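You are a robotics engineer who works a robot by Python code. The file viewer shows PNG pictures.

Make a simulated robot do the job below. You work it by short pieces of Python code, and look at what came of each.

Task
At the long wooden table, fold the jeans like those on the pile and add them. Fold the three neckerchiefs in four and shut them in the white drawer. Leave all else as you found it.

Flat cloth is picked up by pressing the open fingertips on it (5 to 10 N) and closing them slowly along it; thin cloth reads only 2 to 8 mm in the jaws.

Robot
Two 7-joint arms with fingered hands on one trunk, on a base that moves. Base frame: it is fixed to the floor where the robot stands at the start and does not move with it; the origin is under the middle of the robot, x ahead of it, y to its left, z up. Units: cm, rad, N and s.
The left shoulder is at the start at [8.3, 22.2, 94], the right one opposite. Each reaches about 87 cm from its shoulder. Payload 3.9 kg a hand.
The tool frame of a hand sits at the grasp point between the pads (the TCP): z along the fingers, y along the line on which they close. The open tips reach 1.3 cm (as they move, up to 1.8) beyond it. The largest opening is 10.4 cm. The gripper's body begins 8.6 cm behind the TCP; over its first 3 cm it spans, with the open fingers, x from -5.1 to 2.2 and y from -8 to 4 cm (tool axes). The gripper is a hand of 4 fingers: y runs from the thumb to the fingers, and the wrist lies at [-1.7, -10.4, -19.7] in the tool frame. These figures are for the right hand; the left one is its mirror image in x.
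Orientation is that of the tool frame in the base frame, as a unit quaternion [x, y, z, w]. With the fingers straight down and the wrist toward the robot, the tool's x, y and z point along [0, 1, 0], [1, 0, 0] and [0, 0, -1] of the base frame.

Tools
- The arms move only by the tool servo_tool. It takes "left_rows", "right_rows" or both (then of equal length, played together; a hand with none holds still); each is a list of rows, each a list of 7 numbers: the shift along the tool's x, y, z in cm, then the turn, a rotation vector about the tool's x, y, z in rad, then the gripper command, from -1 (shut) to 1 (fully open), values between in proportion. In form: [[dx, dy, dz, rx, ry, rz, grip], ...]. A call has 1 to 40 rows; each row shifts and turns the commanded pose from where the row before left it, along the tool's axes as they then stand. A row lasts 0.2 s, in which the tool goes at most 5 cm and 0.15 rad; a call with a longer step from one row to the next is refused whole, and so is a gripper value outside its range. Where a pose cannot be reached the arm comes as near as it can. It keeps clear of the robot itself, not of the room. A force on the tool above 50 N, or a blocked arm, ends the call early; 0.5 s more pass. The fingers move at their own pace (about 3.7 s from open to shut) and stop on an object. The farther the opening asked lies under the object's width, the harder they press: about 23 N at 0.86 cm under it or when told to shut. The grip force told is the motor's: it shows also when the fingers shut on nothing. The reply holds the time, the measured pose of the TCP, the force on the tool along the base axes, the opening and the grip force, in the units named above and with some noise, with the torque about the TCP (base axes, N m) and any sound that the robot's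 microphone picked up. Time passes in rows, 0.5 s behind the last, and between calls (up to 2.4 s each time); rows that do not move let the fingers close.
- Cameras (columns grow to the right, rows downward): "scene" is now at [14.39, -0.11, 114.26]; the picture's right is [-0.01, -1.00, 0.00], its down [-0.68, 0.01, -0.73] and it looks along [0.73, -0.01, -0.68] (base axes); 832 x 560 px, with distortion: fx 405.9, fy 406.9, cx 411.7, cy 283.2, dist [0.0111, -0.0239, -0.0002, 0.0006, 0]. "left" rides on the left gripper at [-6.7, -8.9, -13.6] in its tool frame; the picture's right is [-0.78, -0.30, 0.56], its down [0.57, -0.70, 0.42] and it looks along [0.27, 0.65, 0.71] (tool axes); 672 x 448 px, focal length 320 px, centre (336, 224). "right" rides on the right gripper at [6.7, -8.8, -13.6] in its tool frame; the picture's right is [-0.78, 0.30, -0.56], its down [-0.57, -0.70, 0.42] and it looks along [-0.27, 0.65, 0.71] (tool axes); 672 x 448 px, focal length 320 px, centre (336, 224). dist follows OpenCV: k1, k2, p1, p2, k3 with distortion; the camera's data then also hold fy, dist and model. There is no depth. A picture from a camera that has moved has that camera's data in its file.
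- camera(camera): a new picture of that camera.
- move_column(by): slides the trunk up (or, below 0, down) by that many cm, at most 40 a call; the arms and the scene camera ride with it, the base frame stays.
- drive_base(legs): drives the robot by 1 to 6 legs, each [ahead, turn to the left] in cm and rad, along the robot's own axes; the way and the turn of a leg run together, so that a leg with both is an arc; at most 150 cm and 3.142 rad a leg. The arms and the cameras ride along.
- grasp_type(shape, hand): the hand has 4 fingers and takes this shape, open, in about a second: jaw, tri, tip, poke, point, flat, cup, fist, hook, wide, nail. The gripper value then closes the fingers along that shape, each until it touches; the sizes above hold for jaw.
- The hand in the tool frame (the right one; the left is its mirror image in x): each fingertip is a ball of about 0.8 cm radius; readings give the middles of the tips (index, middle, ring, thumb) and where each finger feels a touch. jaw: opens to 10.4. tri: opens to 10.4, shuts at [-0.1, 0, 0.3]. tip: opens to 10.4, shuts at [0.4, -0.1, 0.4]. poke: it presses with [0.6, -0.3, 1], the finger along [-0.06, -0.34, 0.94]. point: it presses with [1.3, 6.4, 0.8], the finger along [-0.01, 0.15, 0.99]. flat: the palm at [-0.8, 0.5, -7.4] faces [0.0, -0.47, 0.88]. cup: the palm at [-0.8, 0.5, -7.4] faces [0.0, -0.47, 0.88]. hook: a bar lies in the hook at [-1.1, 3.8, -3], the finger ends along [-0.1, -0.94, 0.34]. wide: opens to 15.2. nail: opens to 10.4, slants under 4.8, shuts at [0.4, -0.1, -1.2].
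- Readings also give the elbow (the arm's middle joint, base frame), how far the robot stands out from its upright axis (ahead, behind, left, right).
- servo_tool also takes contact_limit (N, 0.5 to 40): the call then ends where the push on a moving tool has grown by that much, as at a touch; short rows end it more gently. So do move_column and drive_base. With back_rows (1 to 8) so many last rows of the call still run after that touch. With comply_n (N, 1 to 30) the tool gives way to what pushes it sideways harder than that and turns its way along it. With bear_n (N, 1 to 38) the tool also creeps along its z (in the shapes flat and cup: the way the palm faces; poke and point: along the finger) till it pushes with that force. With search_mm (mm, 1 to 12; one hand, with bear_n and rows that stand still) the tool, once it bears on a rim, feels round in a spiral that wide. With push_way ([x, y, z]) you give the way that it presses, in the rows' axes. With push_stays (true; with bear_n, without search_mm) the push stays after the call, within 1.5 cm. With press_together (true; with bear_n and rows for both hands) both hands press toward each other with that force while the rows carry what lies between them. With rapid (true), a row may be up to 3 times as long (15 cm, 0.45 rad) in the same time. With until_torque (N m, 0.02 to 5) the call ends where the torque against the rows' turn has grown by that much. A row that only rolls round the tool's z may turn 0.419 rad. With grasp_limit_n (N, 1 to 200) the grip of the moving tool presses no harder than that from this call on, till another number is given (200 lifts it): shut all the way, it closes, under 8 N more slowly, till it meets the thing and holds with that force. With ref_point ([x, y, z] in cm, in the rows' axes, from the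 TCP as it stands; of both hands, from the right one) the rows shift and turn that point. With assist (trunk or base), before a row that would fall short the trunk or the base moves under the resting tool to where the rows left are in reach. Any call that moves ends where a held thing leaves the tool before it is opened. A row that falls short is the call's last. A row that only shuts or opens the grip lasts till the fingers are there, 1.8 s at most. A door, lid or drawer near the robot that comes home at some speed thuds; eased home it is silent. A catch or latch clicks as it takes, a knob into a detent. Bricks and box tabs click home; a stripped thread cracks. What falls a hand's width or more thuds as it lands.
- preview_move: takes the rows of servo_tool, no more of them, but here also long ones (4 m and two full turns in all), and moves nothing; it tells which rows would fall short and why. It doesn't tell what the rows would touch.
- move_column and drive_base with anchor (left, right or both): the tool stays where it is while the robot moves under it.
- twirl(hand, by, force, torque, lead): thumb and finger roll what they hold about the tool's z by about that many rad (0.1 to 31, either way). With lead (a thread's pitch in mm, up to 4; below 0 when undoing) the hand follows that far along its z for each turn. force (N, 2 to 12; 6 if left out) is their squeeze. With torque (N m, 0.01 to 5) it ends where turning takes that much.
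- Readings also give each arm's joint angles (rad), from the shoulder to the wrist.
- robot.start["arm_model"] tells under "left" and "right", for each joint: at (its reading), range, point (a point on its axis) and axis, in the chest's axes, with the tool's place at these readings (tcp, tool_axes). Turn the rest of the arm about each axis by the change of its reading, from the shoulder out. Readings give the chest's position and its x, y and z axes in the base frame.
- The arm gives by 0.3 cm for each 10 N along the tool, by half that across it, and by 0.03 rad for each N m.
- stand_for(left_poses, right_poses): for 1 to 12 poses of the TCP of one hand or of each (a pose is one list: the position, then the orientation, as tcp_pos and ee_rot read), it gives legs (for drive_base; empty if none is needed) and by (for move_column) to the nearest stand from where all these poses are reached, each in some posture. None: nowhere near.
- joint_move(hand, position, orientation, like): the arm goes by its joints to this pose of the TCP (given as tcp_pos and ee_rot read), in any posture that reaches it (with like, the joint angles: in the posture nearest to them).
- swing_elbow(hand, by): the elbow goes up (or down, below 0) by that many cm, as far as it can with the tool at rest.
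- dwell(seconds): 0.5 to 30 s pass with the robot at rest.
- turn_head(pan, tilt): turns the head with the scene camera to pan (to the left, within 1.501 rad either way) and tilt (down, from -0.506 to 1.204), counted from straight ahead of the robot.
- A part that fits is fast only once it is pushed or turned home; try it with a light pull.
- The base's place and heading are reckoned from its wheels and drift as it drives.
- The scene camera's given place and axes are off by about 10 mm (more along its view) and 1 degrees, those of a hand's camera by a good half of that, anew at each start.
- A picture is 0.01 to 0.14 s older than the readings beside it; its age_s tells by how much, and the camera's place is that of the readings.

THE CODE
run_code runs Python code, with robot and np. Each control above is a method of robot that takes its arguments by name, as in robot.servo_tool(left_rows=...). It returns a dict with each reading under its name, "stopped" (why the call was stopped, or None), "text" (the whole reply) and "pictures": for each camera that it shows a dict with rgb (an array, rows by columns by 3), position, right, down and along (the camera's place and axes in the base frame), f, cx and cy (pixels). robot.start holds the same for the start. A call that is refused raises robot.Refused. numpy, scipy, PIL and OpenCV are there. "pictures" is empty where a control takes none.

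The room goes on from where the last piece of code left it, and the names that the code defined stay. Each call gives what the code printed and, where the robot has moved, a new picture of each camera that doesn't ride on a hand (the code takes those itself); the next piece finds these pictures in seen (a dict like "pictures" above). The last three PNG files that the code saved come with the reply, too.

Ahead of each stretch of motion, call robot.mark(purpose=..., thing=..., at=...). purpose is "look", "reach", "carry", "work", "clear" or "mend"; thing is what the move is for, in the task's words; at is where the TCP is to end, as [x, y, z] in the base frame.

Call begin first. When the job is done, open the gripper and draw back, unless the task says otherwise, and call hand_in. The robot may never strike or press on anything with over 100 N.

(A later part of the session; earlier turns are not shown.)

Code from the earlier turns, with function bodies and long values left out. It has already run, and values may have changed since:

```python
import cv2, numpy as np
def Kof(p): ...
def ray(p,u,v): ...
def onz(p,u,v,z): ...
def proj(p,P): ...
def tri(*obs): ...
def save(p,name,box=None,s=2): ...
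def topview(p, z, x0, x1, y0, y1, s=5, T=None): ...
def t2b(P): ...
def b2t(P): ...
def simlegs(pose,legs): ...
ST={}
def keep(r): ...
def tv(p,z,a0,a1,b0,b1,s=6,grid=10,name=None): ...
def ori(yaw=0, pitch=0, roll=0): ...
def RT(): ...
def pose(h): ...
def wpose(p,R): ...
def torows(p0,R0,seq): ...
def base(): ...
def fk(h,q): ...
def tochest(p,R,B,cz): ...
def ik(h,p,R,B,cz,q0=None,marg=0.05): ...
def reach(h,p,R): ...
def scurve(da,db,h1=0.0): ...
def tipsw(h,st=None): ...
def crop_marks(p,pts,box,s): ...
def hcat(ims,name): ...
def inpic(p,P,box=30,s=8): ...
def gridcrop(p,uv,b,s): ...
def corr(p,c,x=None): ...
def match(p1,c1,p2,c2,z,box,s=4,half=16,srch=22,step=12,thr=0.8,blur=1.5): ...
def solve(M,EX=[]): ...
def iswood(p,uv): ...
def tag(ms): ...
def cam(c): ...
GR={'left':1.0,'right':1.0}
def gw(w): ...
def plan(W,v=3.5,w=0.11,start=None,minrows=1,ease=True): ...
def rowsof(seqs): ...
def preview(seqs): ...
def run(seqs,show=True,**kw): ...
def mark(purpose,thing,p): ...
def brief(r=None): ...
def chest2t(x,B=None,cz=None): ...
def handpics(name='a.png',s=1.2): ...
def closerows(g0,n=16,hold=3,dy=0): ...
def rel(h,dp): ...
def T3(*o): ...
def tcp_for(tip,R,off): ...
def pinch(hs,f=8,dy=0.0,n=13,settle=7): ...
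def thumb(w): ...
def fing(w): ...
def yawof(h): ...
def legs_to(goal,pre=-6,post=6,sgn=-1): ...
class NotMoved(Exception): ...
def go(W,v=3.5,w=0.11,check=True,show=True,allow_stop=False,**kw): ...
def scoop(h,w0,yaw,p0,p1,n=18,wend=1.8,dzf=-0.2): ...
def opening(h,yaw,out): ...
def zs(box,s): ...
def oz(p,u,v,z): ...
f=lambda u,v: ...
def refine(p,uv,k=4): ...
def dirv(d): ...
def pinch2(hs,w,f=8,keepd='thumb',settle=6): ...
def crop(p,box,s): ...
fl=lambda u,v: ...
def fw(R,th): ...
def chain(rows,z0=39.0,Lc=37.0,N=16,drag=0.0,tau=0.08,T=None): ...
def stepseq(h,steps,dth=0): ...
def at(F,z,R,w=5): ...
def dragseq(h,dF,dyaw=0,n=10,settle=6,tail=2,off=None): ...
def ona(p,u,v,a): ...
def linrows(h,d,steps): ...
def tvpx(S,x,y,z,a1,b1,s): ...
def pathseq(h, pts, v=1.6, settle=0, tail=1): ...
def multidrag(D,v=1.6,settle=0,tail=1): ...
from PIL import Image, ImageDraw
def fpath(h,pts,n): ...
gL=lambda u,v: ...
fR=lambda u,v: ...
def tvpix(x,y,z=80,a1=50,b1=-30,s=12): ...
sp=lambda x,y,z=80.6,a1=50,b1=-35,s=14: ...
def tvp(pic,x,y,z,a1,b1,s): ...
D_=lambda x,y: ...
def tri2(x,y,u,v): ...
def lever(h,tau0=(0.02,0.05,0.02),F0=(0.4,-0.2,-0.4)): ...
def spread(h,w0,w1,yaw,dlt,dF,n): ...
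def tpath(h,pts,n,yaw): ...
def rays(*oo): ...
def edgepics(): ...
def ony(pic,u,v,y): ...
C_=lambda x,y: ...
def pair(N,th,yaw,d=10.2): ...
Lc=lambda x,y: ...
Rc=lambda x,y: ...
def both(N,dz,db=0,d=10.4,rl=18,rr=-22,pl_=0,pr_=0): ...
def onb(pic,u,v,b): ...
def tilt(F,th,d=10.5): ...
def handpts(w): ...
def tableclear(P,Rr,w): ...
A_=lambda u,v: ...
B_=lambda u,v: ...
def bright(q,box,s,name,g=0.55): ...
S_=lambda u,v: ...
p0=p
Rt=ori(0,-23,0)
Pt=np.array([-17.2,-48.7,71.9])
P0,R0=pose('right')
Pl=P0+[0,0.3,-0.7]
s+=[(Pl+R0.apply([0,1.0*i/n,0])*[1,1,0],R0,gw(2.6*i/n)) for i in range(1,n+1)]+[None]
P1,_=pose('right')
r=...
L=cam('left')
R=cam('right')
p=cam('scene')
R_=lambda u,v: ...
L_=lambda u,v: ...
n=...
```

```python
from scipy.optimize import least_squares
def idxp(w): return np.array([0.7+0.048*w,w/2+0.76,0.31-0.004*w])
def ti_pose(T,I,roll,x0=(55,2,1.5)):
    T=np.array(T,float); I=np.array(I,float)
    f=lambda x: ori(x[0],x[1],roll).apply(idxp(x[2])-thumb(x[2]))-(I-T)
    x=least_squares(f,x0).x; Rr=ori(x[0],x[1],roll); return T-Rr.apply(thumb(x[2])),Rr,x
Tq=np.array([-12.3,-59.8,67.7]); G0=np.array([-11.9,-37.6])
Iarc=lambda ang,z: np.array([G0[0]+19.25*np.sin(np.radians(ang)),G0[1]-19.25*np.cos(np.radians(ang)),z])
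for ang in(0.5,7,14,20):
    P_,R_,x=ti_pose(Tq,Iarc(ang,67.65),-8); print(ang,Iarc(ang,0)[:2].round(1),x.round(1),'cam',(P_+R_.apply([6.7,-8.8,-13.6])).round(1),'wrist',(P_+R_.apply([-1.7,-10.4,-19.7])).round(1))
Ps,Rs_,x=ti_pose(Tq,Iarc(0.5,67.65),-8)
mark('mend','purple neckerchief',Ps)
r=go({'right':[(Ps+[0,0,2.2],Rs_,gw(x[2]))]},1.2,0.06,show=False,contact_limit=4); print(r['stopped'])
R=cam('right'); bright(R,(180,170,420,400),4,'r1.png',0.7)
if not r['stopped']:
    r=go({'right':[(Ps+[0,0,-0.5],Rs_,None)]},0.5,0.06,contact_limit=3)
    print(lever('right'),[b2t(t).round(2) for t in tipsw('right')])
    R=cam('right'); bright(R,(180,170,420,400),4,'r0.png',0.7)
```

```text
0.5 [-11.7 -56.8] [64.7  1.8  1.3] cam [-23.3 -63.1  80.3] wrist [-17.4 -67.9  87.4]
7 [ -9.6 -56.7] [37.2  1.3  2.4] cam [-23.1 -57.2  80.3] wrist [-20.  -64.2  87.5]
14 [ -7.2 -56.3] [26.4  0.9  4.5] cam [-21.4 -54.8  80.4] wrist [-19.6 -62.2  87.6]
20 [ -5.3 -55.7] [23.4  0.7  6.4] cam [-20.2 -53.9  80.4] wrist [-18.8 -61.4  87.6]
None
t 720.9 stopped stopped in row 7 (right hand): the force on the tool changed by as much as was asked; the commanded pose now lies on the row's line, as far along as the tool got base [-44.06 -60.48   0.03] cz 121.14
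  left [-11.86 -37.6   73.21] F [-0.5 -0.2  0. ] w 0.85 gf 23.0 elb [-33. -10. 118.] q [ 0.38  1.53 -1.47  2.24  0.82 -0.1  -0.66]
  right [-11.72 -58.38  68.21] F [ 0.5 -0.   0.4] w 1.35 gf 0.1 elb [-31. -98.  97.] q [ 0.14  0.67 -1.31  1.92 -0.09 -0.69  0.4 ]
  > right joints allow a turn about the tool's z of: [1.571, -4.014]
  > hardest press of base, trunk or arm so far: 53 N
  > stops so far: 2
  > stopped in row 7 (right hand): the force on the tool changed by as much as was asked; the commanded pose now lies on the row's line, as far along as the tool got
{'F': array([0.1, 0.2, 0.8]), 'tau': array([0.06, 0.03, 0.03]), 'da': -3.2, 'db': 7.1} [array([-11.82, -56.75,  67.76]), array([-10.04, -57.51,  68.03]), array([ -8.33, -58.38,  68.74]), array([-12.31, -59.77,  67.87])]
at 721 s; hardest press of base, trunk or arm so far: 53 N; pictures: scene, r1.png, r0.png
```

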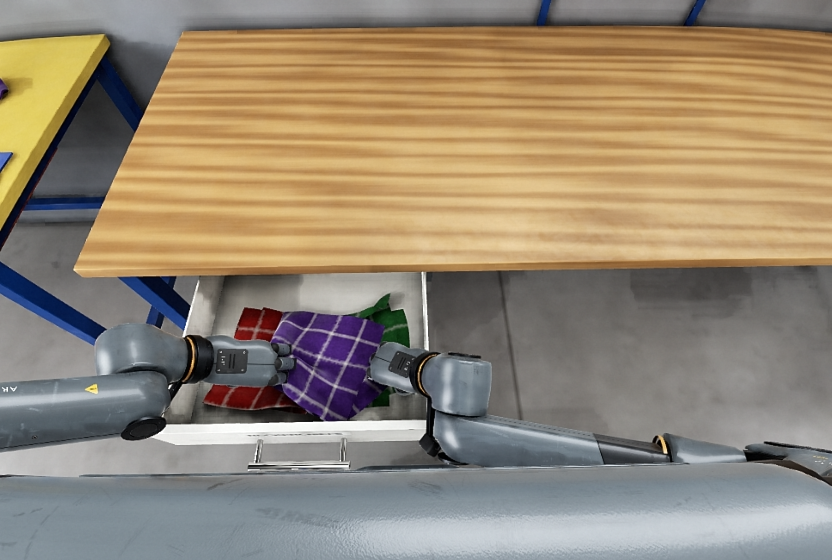

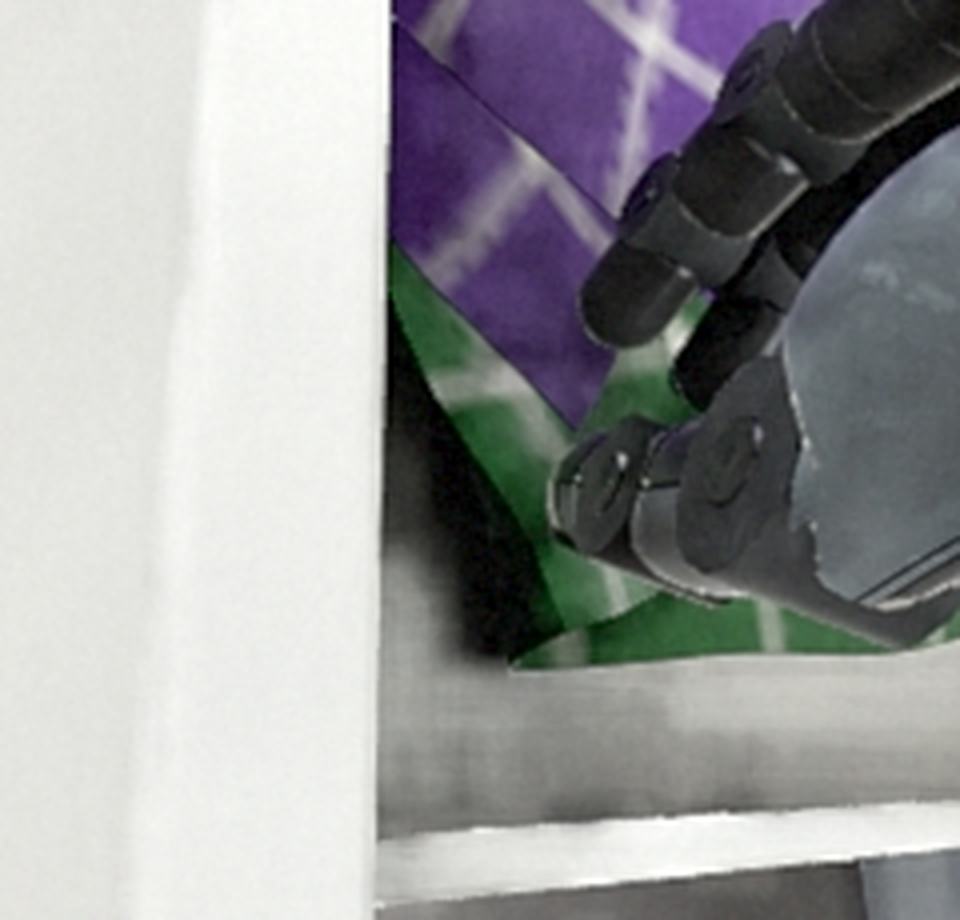

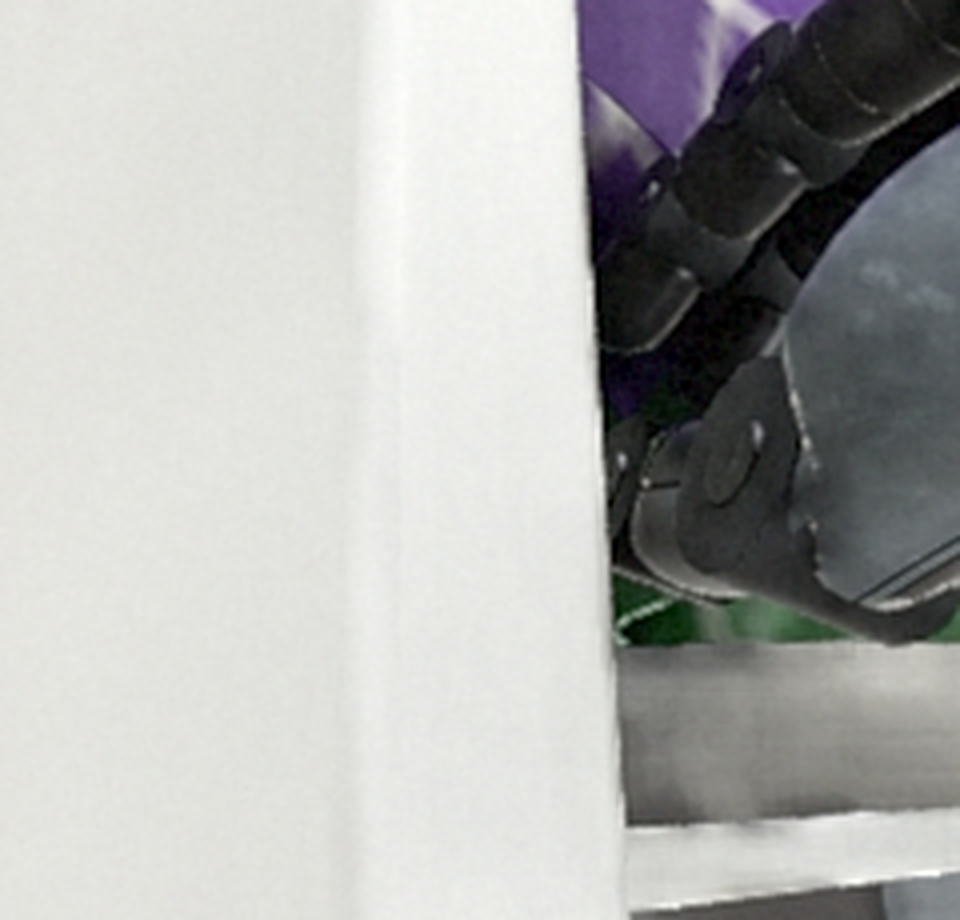

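```python
p0=cam('scene')
P0,R0=pose('right'); zT=(P0+R0.apply(thumb(1.3)))[2]
s=[(P0,R0,GR['right'])]*3; x0=(64,2,1.3)
for ang in np.linspace(0.5,21,17)[1:]:
    P_,R_,x0=ti_pose([Tq[0],Tq[1],zT],Iarc(ang,zT-0.08),-8,x0); s.append((P_,R_,gw(x0[2]-0.0)))
s.append(s[-1])
mark('mend','purple neckerchief',s[-1][0])
r=run({'right':s},bear_n=6)
print(lever('right'),[b2t(t).round(2) for t in tipsw('right')])
R=cam('right'); bright(R,(60,40,460,448),2.6,'r0.png',0.7); p=cam('scene')
hcat([tv(q,69,-22,10,-64,-30,22,5) for q in(p0,p)],'t0.png')
```

```text
t 725.5 stopped None base [-44.06 -60.48   0.03] cz 121.15
  left [-11.89 -37.6   73.24] F [-0.4 -0.4 -0.1] w 0.85 gf 23.6 elb [-33. -10. 118.] q [ 0.38  1.53 -1.47  2.24  0.82 -0.1  -0.66]
  right [ -8.28 -58.08  68.  ] F [-0.3  0.   5.2] w 6.9 gf 0.1 elb [-39. -89.  93.] q [-0.13  0.29 -1.08  1.72 -0.57 -1.01  0.87]
  > right joints allow a turn about the tool's z of: [0.873, -4.712]
  > hardest press of base, trunk or arm so far: 53 N
  > stops so far: 2
{'F': array([-0.7,  0.2,  5.6]), 'tau': array([ 0.17, -0.29,  0.03]), 'da': 5.1, 'db': 3.0} [array([ -4.53, -55.34,  67.5 ]), array([ -3.98, -57.51,  67.88]), array([ -3.26, -59.4 ,  68.52]), array([-12.22, -59.79,  67.58])]
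at 725 s; hardest press of base, trunk or arm so far: 53 N; pictures: scene, r0.png, t0.png
```

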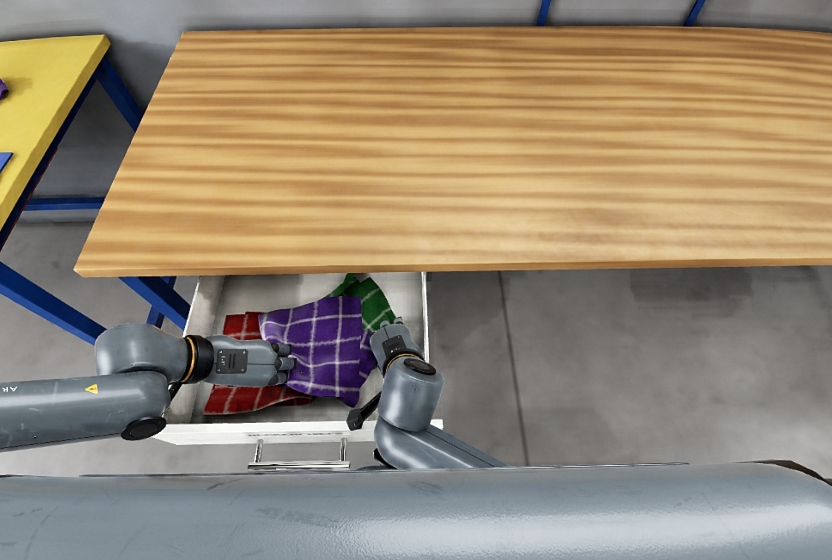

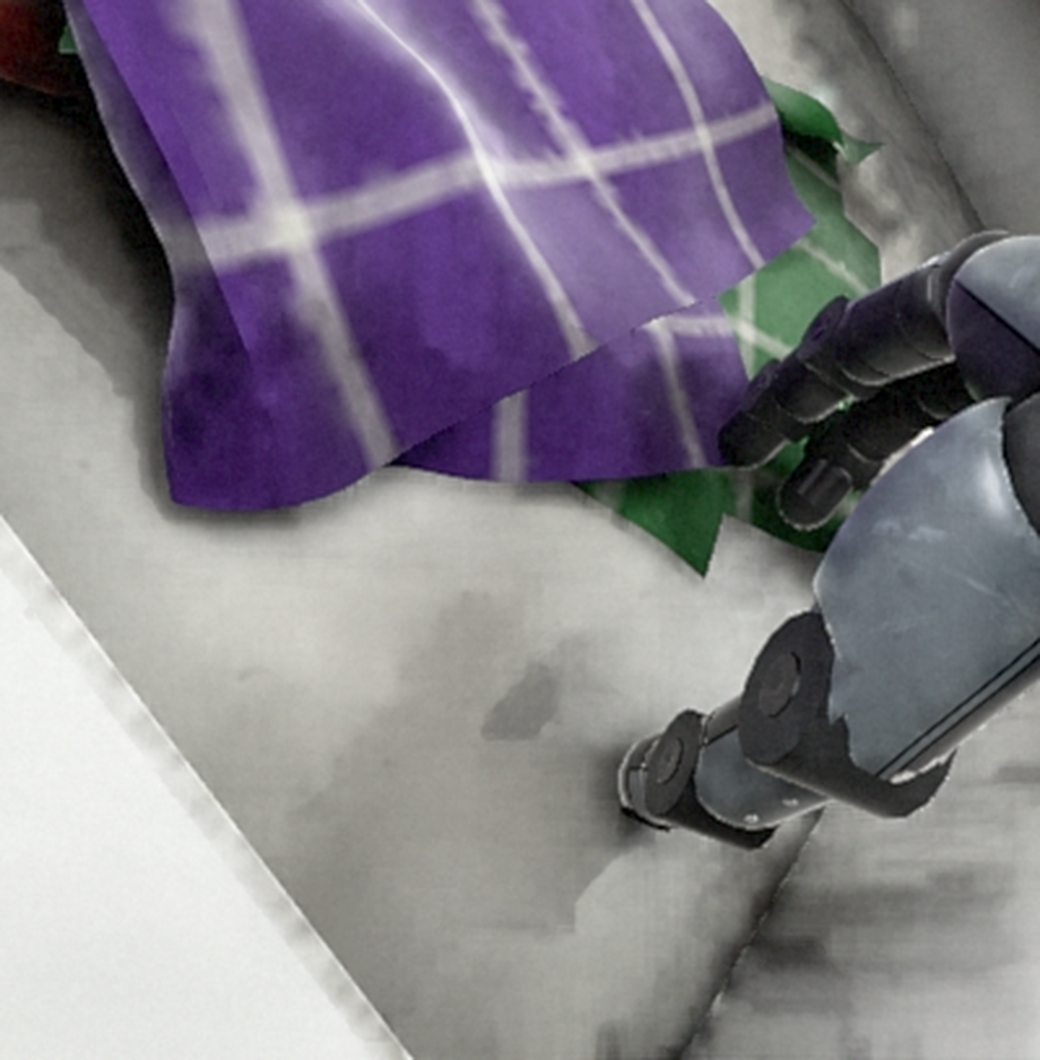

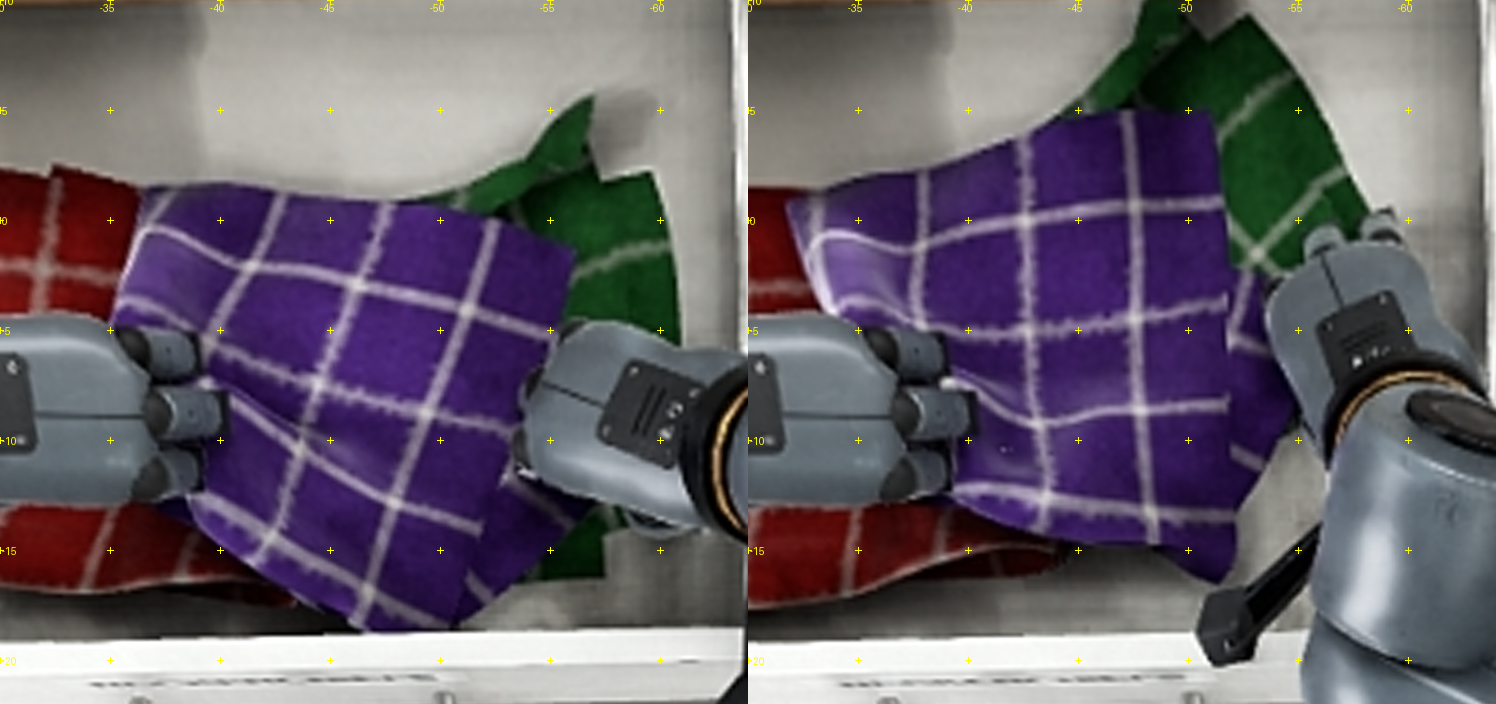

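```python
P0,R0=pose('right'); w0=(GR['right']+1)*5.2
I0=P0+R0.apply(idxp(w0)); T0=P0+R0.apply(thumb(w0)); print(w0,I0.round(2),T0.round(2))
s=[]; x0=(23,1,6.5)
for t in np.linspace(0,1,8)[1:]:
    I=I0+(Iarc(12.5,0)-Iarc(21,0))*t
    P_,R_,x0=ti_pose(T0+[0,0,0.4*t],I,-8,x0); s.append((P_,R_,gw(x0[2])))
s.append(s[-1])
mark('mend','purple neckerchief',s[-1][0])
r=run({'right':s},bear_n=4,show=False); print(r['stopped'],[b2t(t).round(2) for t in tipsw('right')])
P0,R0=pose('right'); Pl,Rl=pose('left')
W={'right':[(P0+[0,0,3],R0,None),(P0+[0.5,0.5,5.5],ori(28,0,-3),gw(3)),(P0+[0.5,2.0,6.5],ori(30,0,0),gw(2.6))],'left':[(Pl,Rl,None),(Pl+[0,2.0,0.1],Rl,None),(Pl+[0,4.5,0.1],Rl,None)]}
r=go(W,0.9,0.06)
R=cam('right'); bright(R,(0,0,460,448),2.4,'r0.png',0.7); p=cam('scene')
hcat([tv(q,68.5,-22,10,-64,-28,22,5) for q in(p,R)],'t0.png')
```

```text
6.762965857960024 [ -4.83 -55.57  67.67] [-12.16 -59.75  67.64]
None [array([ -7.45, -56.12,  67.62]), array([ -6.8 , -58.14,  67.96]), array([ -5.93, -59.88,  68.56]), array([-11.92, -59.64,  68.22])]
t 730.2 stopped None base [-44.06 -60.48   0.03] cz 121.15
  left [-11.84 -33.14  73.32] F [-0.5 -0.4  0.3] w 0.85 gf 23.0 elb [-29. -10. 123.] q [ 0.92  1.59 -2.07  2.19  0.92  0.11 -0.71]
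  right [ -9.19 -56.48  74.48] F [ 0.4 -0.3 -0.6] w 2.65 gf 0.2 elb [-39. -90.  93.] q [-0.12  0.35 -1.06  1.99 -0.29 -1.1   0.64]
  > left joints allow a turn about the tool's z of: [0.349, 0.0]
  > right joints allow a turn about the tool's z of: [0.873, -4.712]
  > hardest press of base, trunk or arm so far: 53 N
  > stops so far: 2
at 730 s; hardest press of base, trunk or arm so far: 53 N; pictures: scene, r0.png, t0.png
```

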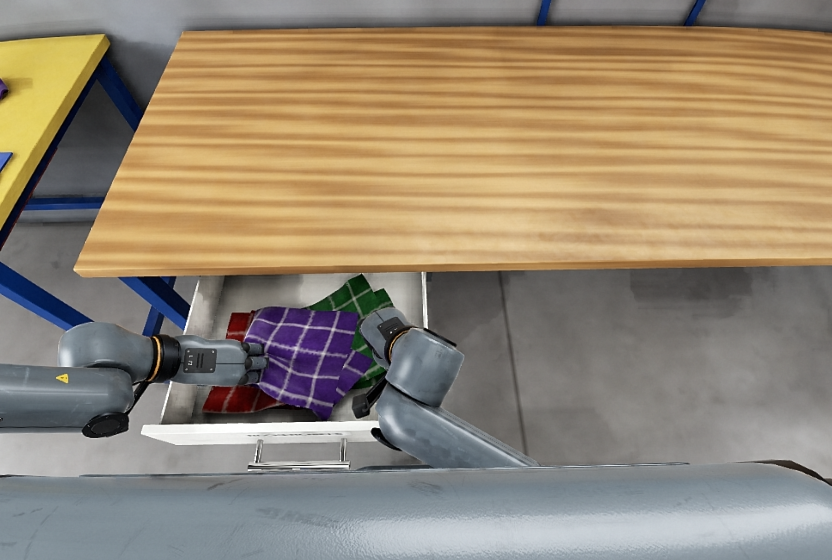

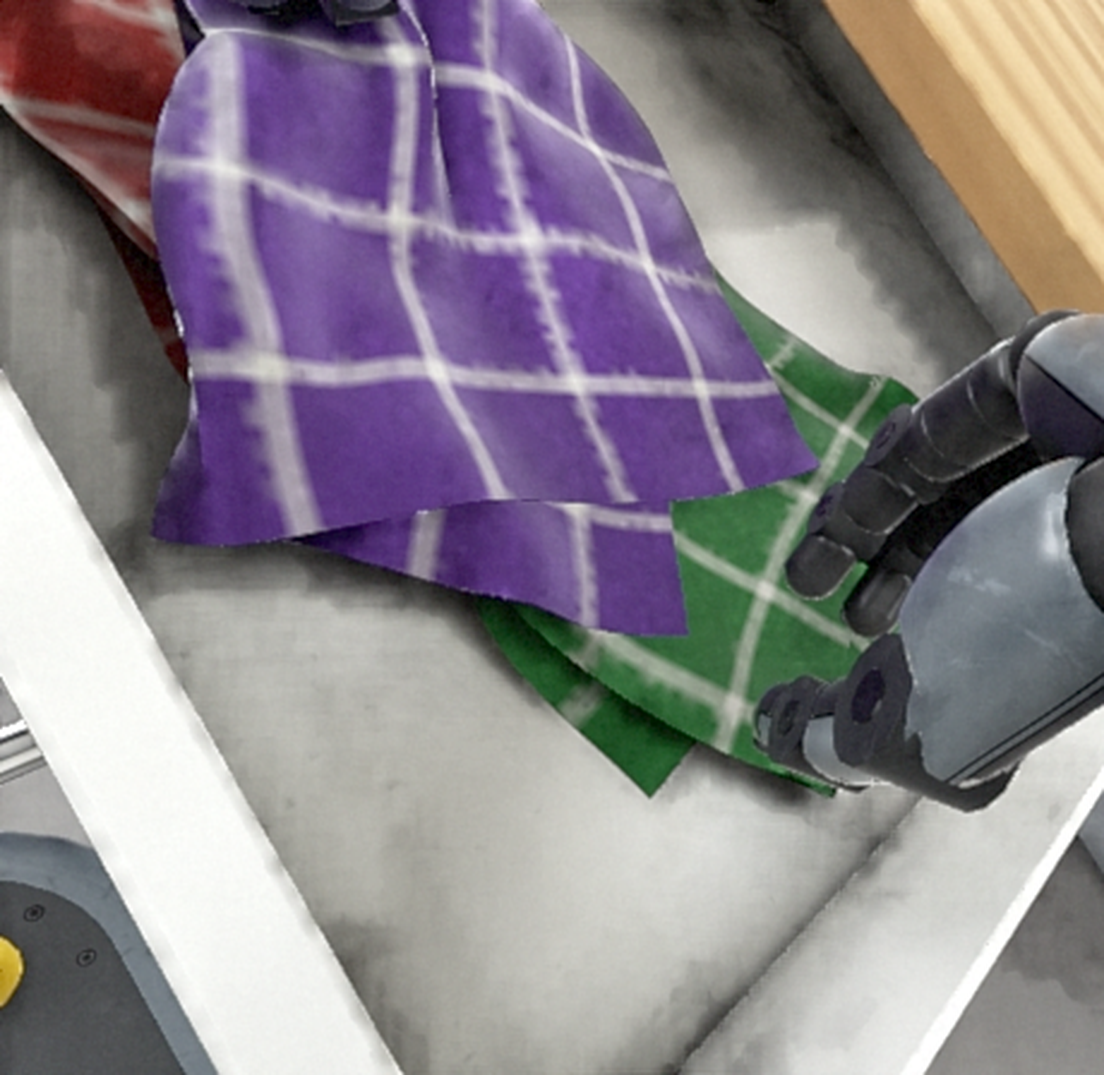

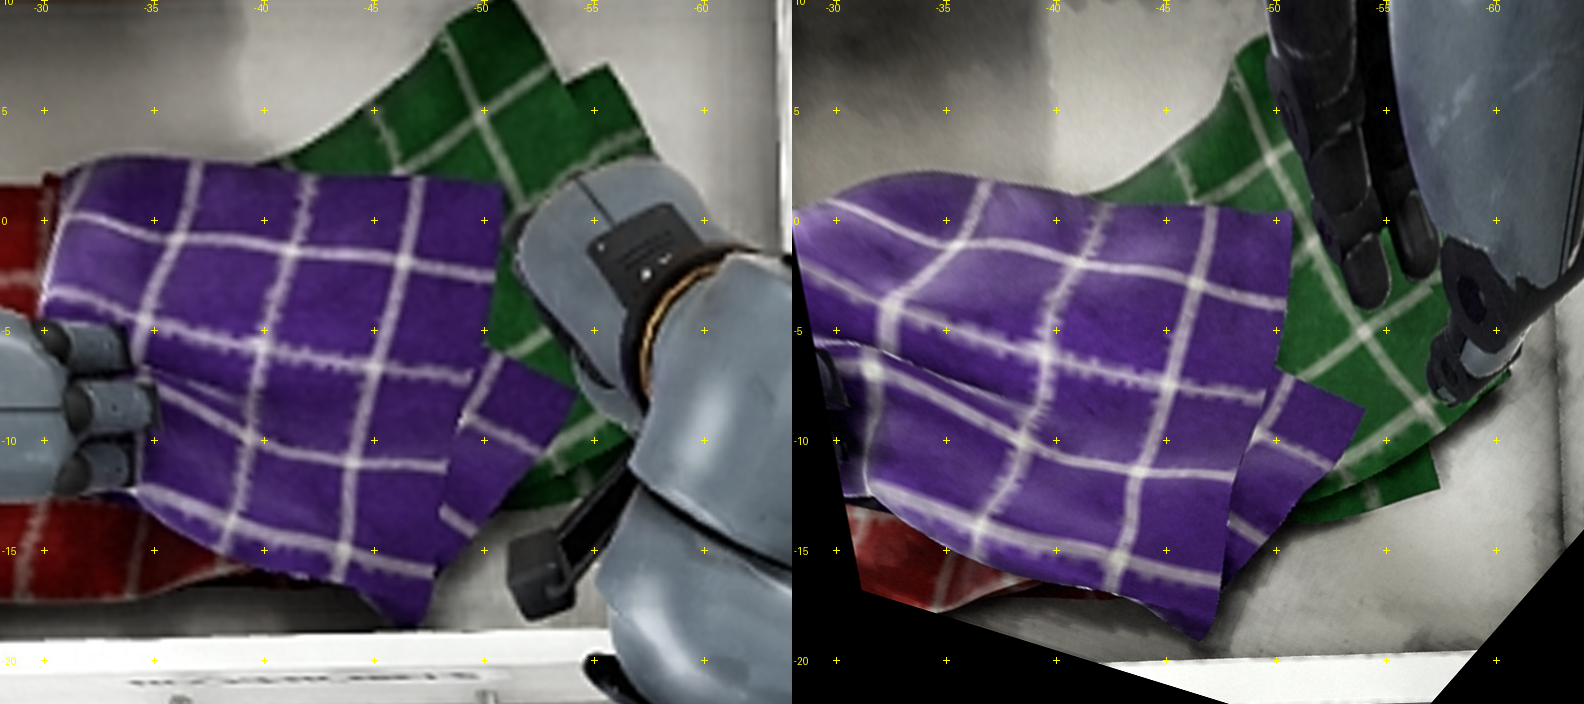

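```python
Tq=np.array([-10.1,-54.8,67.7]); G0=np.array([-11.85,-33.15]); I0=np.array([-8.4,-52.4]); rad=np.linalg.norm(I0-G0); an0=np.degrees(np.arctan2(I0[0]-G0[0],G0[1]-I0[1])); print(rad,an0)
Iarc=lambda ang,z: np.array([G0[0]+rad*np.sin(np.radians(ang)),G0[1]-rad*np.cos(np.radians(ang)),z])
DL=0.10
Ps,Rs_,x=ti_pose(Tq,Iarc(an0,67.7+DL),-8); print(x,(Ps+Rs_.apply([6.7,-8.8,-13.6])).round(1))
mark('mend','purple neckerchief',Ps)
r=go({'right':[(Ps+[0,0,2.0],Rs_,gw(x[2]))]},1.2,0.06,show=False)
r=keep(robot.servo_tool(right_rows=[[0,0,0,0,0,0,GR['right']]]*1))
tau0=RT().inv().apply(np.array(ST['right_torque'])); F0=RT().inv().apply(np.array(ST['right_contact_force'])); print(tau0.round(3),F0.round(2))
R=cam('right'); im=Image.fromarray((255*(R['rgb']/255.)**0.7).astype(np.uint8)).resize((672*4,448*4),Image.LANCZOS); d=ImageDraw.Draw(im)
for q,c in((Tq-[0,0,0.3],'yellow'),(Iarc(an0,67.4),'cyan')):
    u,v=proj(R,t2b(np.array(q,float)))[0]*4; d.ellipse([u-8,v-8,u+8,v+8],outline=c,width=2)
im.crop((700,680,1700,1600)).save('r1.png')
```

```text
19.556712402650913 10.160722927637128
[39.98  4.84  1.23] [-22.  -53.6  79.8]
[ 0.06 -0.02  0.02] [ 0.27 -0.12 -0.9 ]
at 732 s; hardest press of base, trunk or arm so far: 53 N; pictures: scene, r1.png
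```

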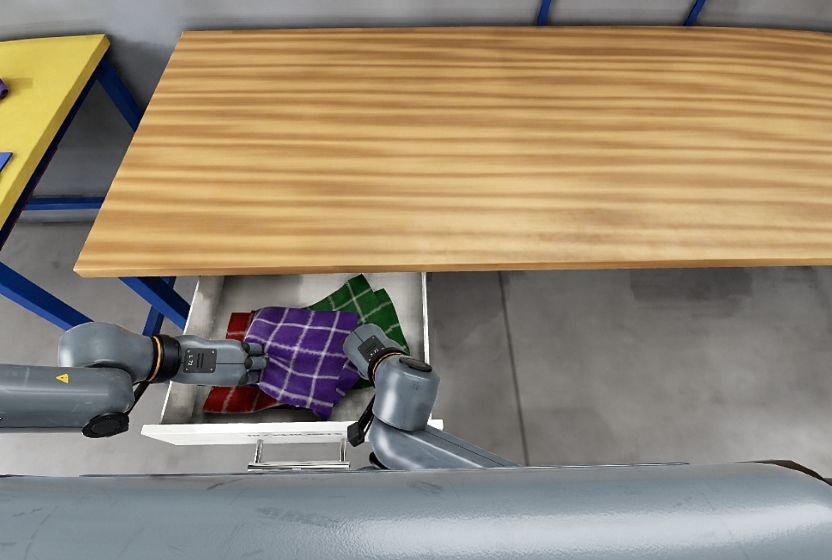

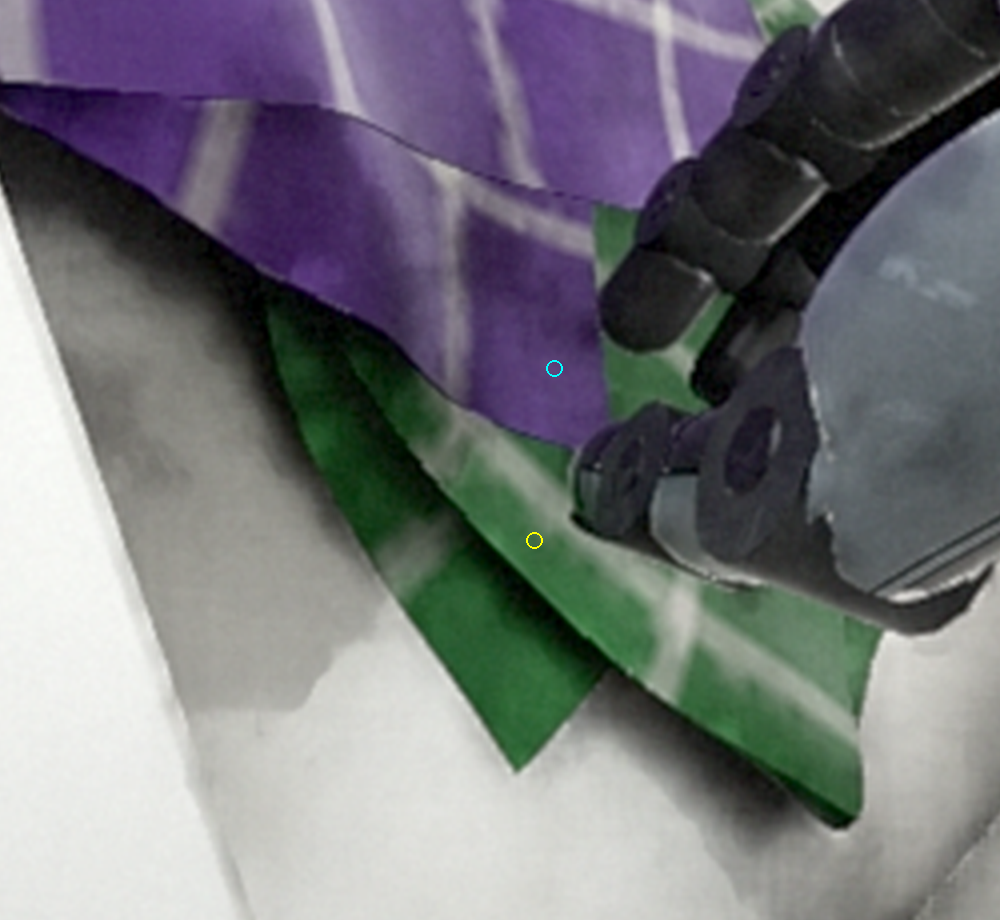

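```python
r=go({'right':[(Ps+[0.15,0,-0.5],Rs_,None)]},0.5,0.06,contact_limit=3,show=False); print(r['stopped'])
pw=[float(x) for x in pose('right')[1].inv().apply([0,0,-1])]
r=keep(robot.servo_tool(right_rows=[[0,0,0,0,0,0,GR['right']]]*4,bear_n=7,push_way=pw,push_stays=True))
def share():
    tq=RT().inv().apply(np.array(ST['right_torque']))-tau0; F=RT().inv().apply(np.array(ST['right_contact_force']))-F0
    c=b2t(ST['right_tcp_pos'])[:2]+np.array([-tq[1],tq[0]])/F[2]*100; t=[b2t(q) for q in tipsw('right')]
    u=t[0][:2]-t[3][:2]; return dict(F=F.round(1),c=c.round(1),index_share=round(float((c-t[3][:2])@u/(u@u)),2),I=t[0].round(2),M=t[1].round(2),T=t[3].round(2),touch=ST.get('right_touch'))
print(share())
```

```text
stopped in row 7 (right hand): the force on the tool changed by as much as was asked; the commanded pose now lies on the row's line, as far along as the tool got
{'F': array([-0.1,  0.6,  6.9]), 'c': array([-10.6, -54.8]), 'index_share': -0.15, 'I': array([ -8.25, -52.2 ,  67.77]), 'M': array([ -7.13, -53.74,  68.  ]), 'T': array([ -9.91, -54.69,  67.73]), 'touch': [None, None, None, [0.34, -3.14, 1.34]]}
at 735 s; hardest press of base, trunk or arm so far: 53 N; pictures: scene
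```

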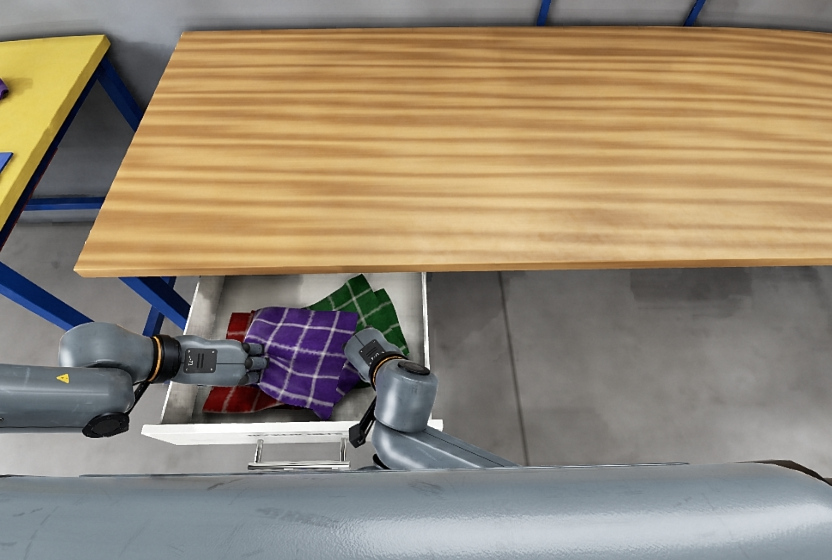

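```python
p0=cam('scene')
def stroke(a0,a1,d0,d1,n,pre=0):
    global x0
    P0,R0=pose('right'); w0=(GR['right']+1)*5.2; T0=P0+R0.apply(thumb(w0)); s=[]
    for k in range(pre):
        P_,R_,x0=ti_pose([Tf[0],Tf[1],T0[2]],Iarc(a0,T0[2]+d0),-8,x0); s.append((P_,R_,GR['right']))
    for t in np.linspace(0,1,n+1)[1:]:
        P_,R_,x0=ti_pose([Tf[0],Tf[1],T0[2]],Iarc(a0+(a1-a0)*t,T0[2]+d0+(d1-d0)*t),-8,x0); s.append((P_,R_,gw(x0[2])))
    s+=[s[-1]]*2
    mark('mend','purple neckerchief',s[-1][0])
    r=run({'right':s},bear_n=7,push_way=[float(x) for x in R0.inv().apply([0,0,-1])],push_stays=True,show=False); print(r['stopped'],r['right_gripper_width'],share())
P0,R0=pose('right'); Tf=P0+R0.apply(thumb(1.23)); If=P0+R0.apply(idxp(1.23)); rad=np.linalg.norm(If[:2]-G0); an0=np.degrees(np.arctan2(If[0]-G0[0],G0[1]-If[1])); x0=(40,3,1.2); print(Tf,If,rad,an0)
stroke(an0,an0+8,-0.04,0.0,7,pre=3)
R=cam('right'); bright(R,(100,100,460,448),3,'r0.png',0.7); p=cam('scene')
hcat([tv(q,68.5,-22,10,-64,-28,22,5) for q in(p0,p)],'t0.png')
```

```text
[ -9.99 -54.71  67.74] [ -8.29 -52.32  67.84] 19.49322611860485 10.519885251104805
None 3.83 {'F': array([1. , 0.5, 9.4]), 'c': array([-10.9, -55.5]), 'index_share': -0.17, 'I': array([ -5.49, -51.6 ,  67.7 ]), 'M': array([ -4.66, -53.35,  68.07]), 'T': array([-10.15, -54.79,  67.8 ]), 'touch': [None, None, None, [0.34, -3.14, 1.34]]}
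at 738 s; hardest press of base, trunk or arm so far: 53 N; pictures: scene, r0.png, t0.png
```

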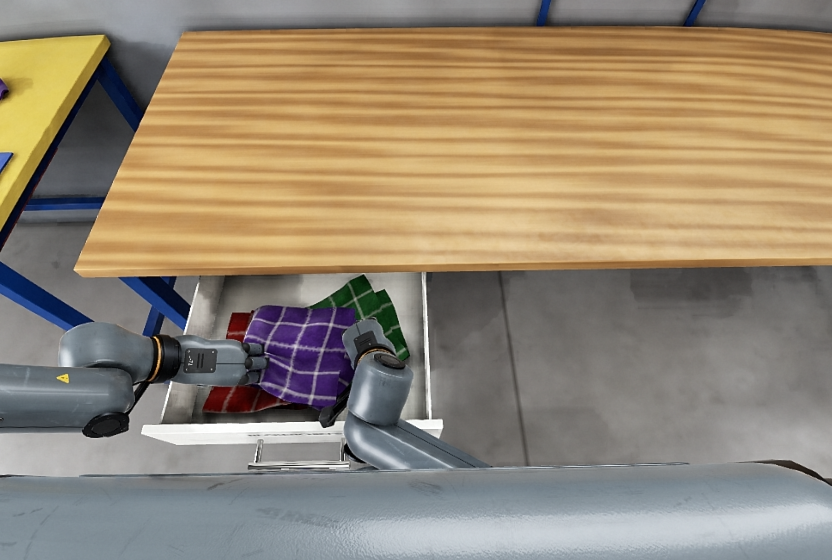

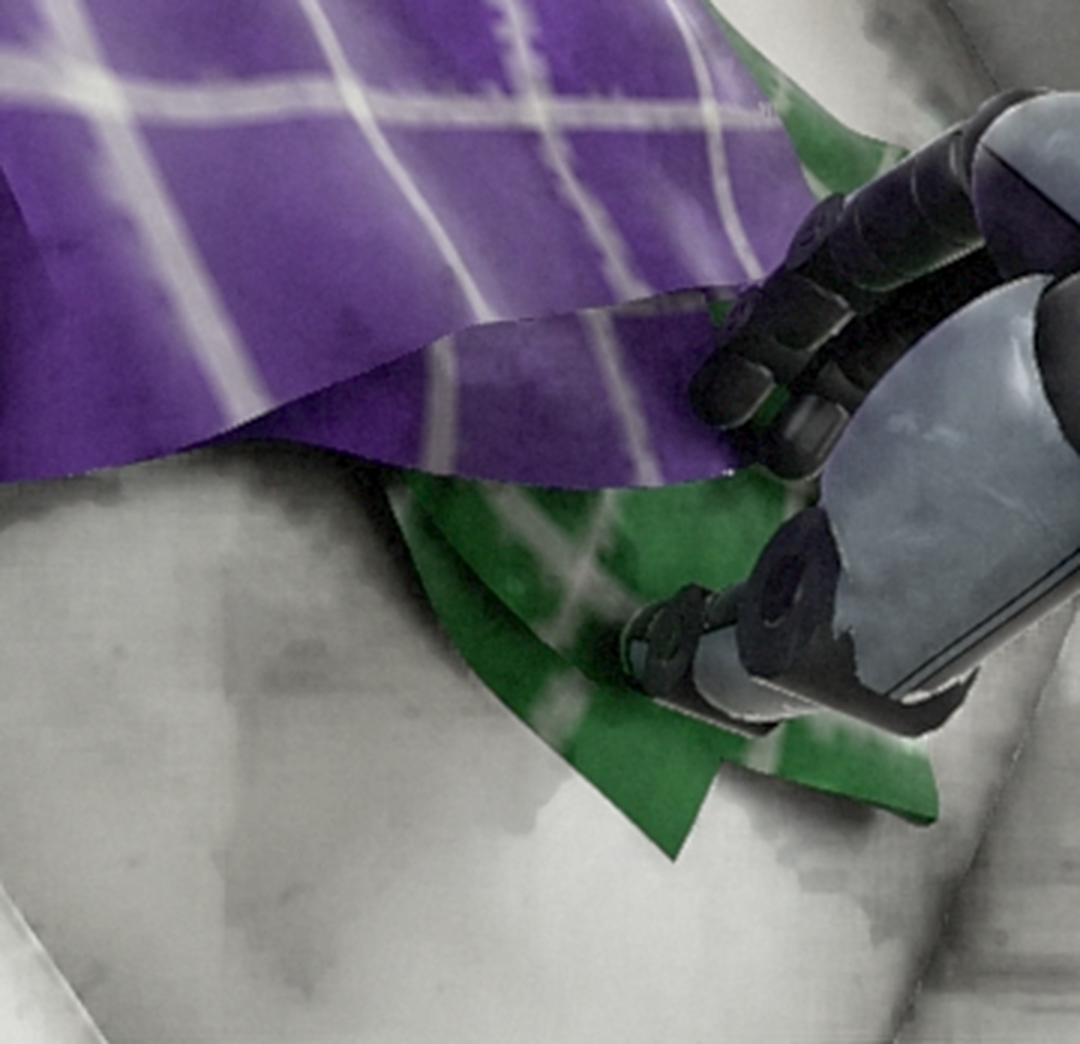

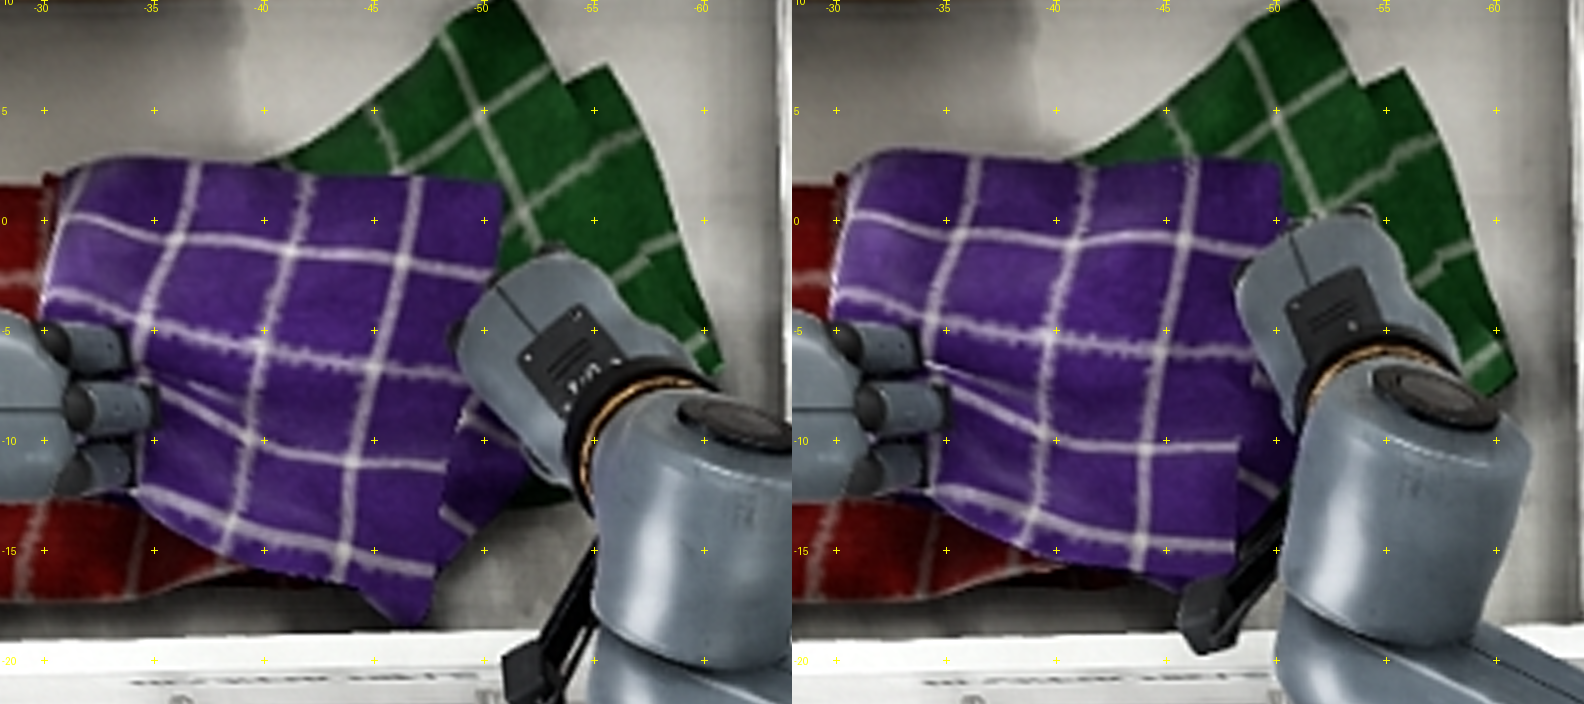

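```python
p0=p
rad0=rad
Iarc=lambda ang,z: np.array([G0[0]+(rad0+0.04*max(0,ang-18.5))*np.sin(np.radians(ang)),G0[1]-(rad0+0.04*max(0,ang-18.5))*np.cos(np.radians(ang)),z])
stroke(an0+8,28,0.0,0.04,8)
R=cam('right'); bright(R,(100,100,460,448),3,'r0.png',0.7); p=cam('scene')
hcat([tv(q,68.5,-22,10,-64,-28,22,5) for q in(p,R)],'t0.png')
```

```text
None 6.92 {'F': array([-0.5, -0.6,  8.5]), 'c': array([ -8.6, -54.1]), 'index_share': 0.22, 'I': array([ -2.53, -50.63,  67.54]), 'M': array([ -1.75, -52.62,  67.88]), 'T': array([-10.46, -54.77,  67.76]), 'touch': [None, None, None, [0.34, -3.14, 1.34]]}
at 741 s; hardest press of base, trunk or arm so far: 53 N; pictures: scene, r0.png, t0.png
```

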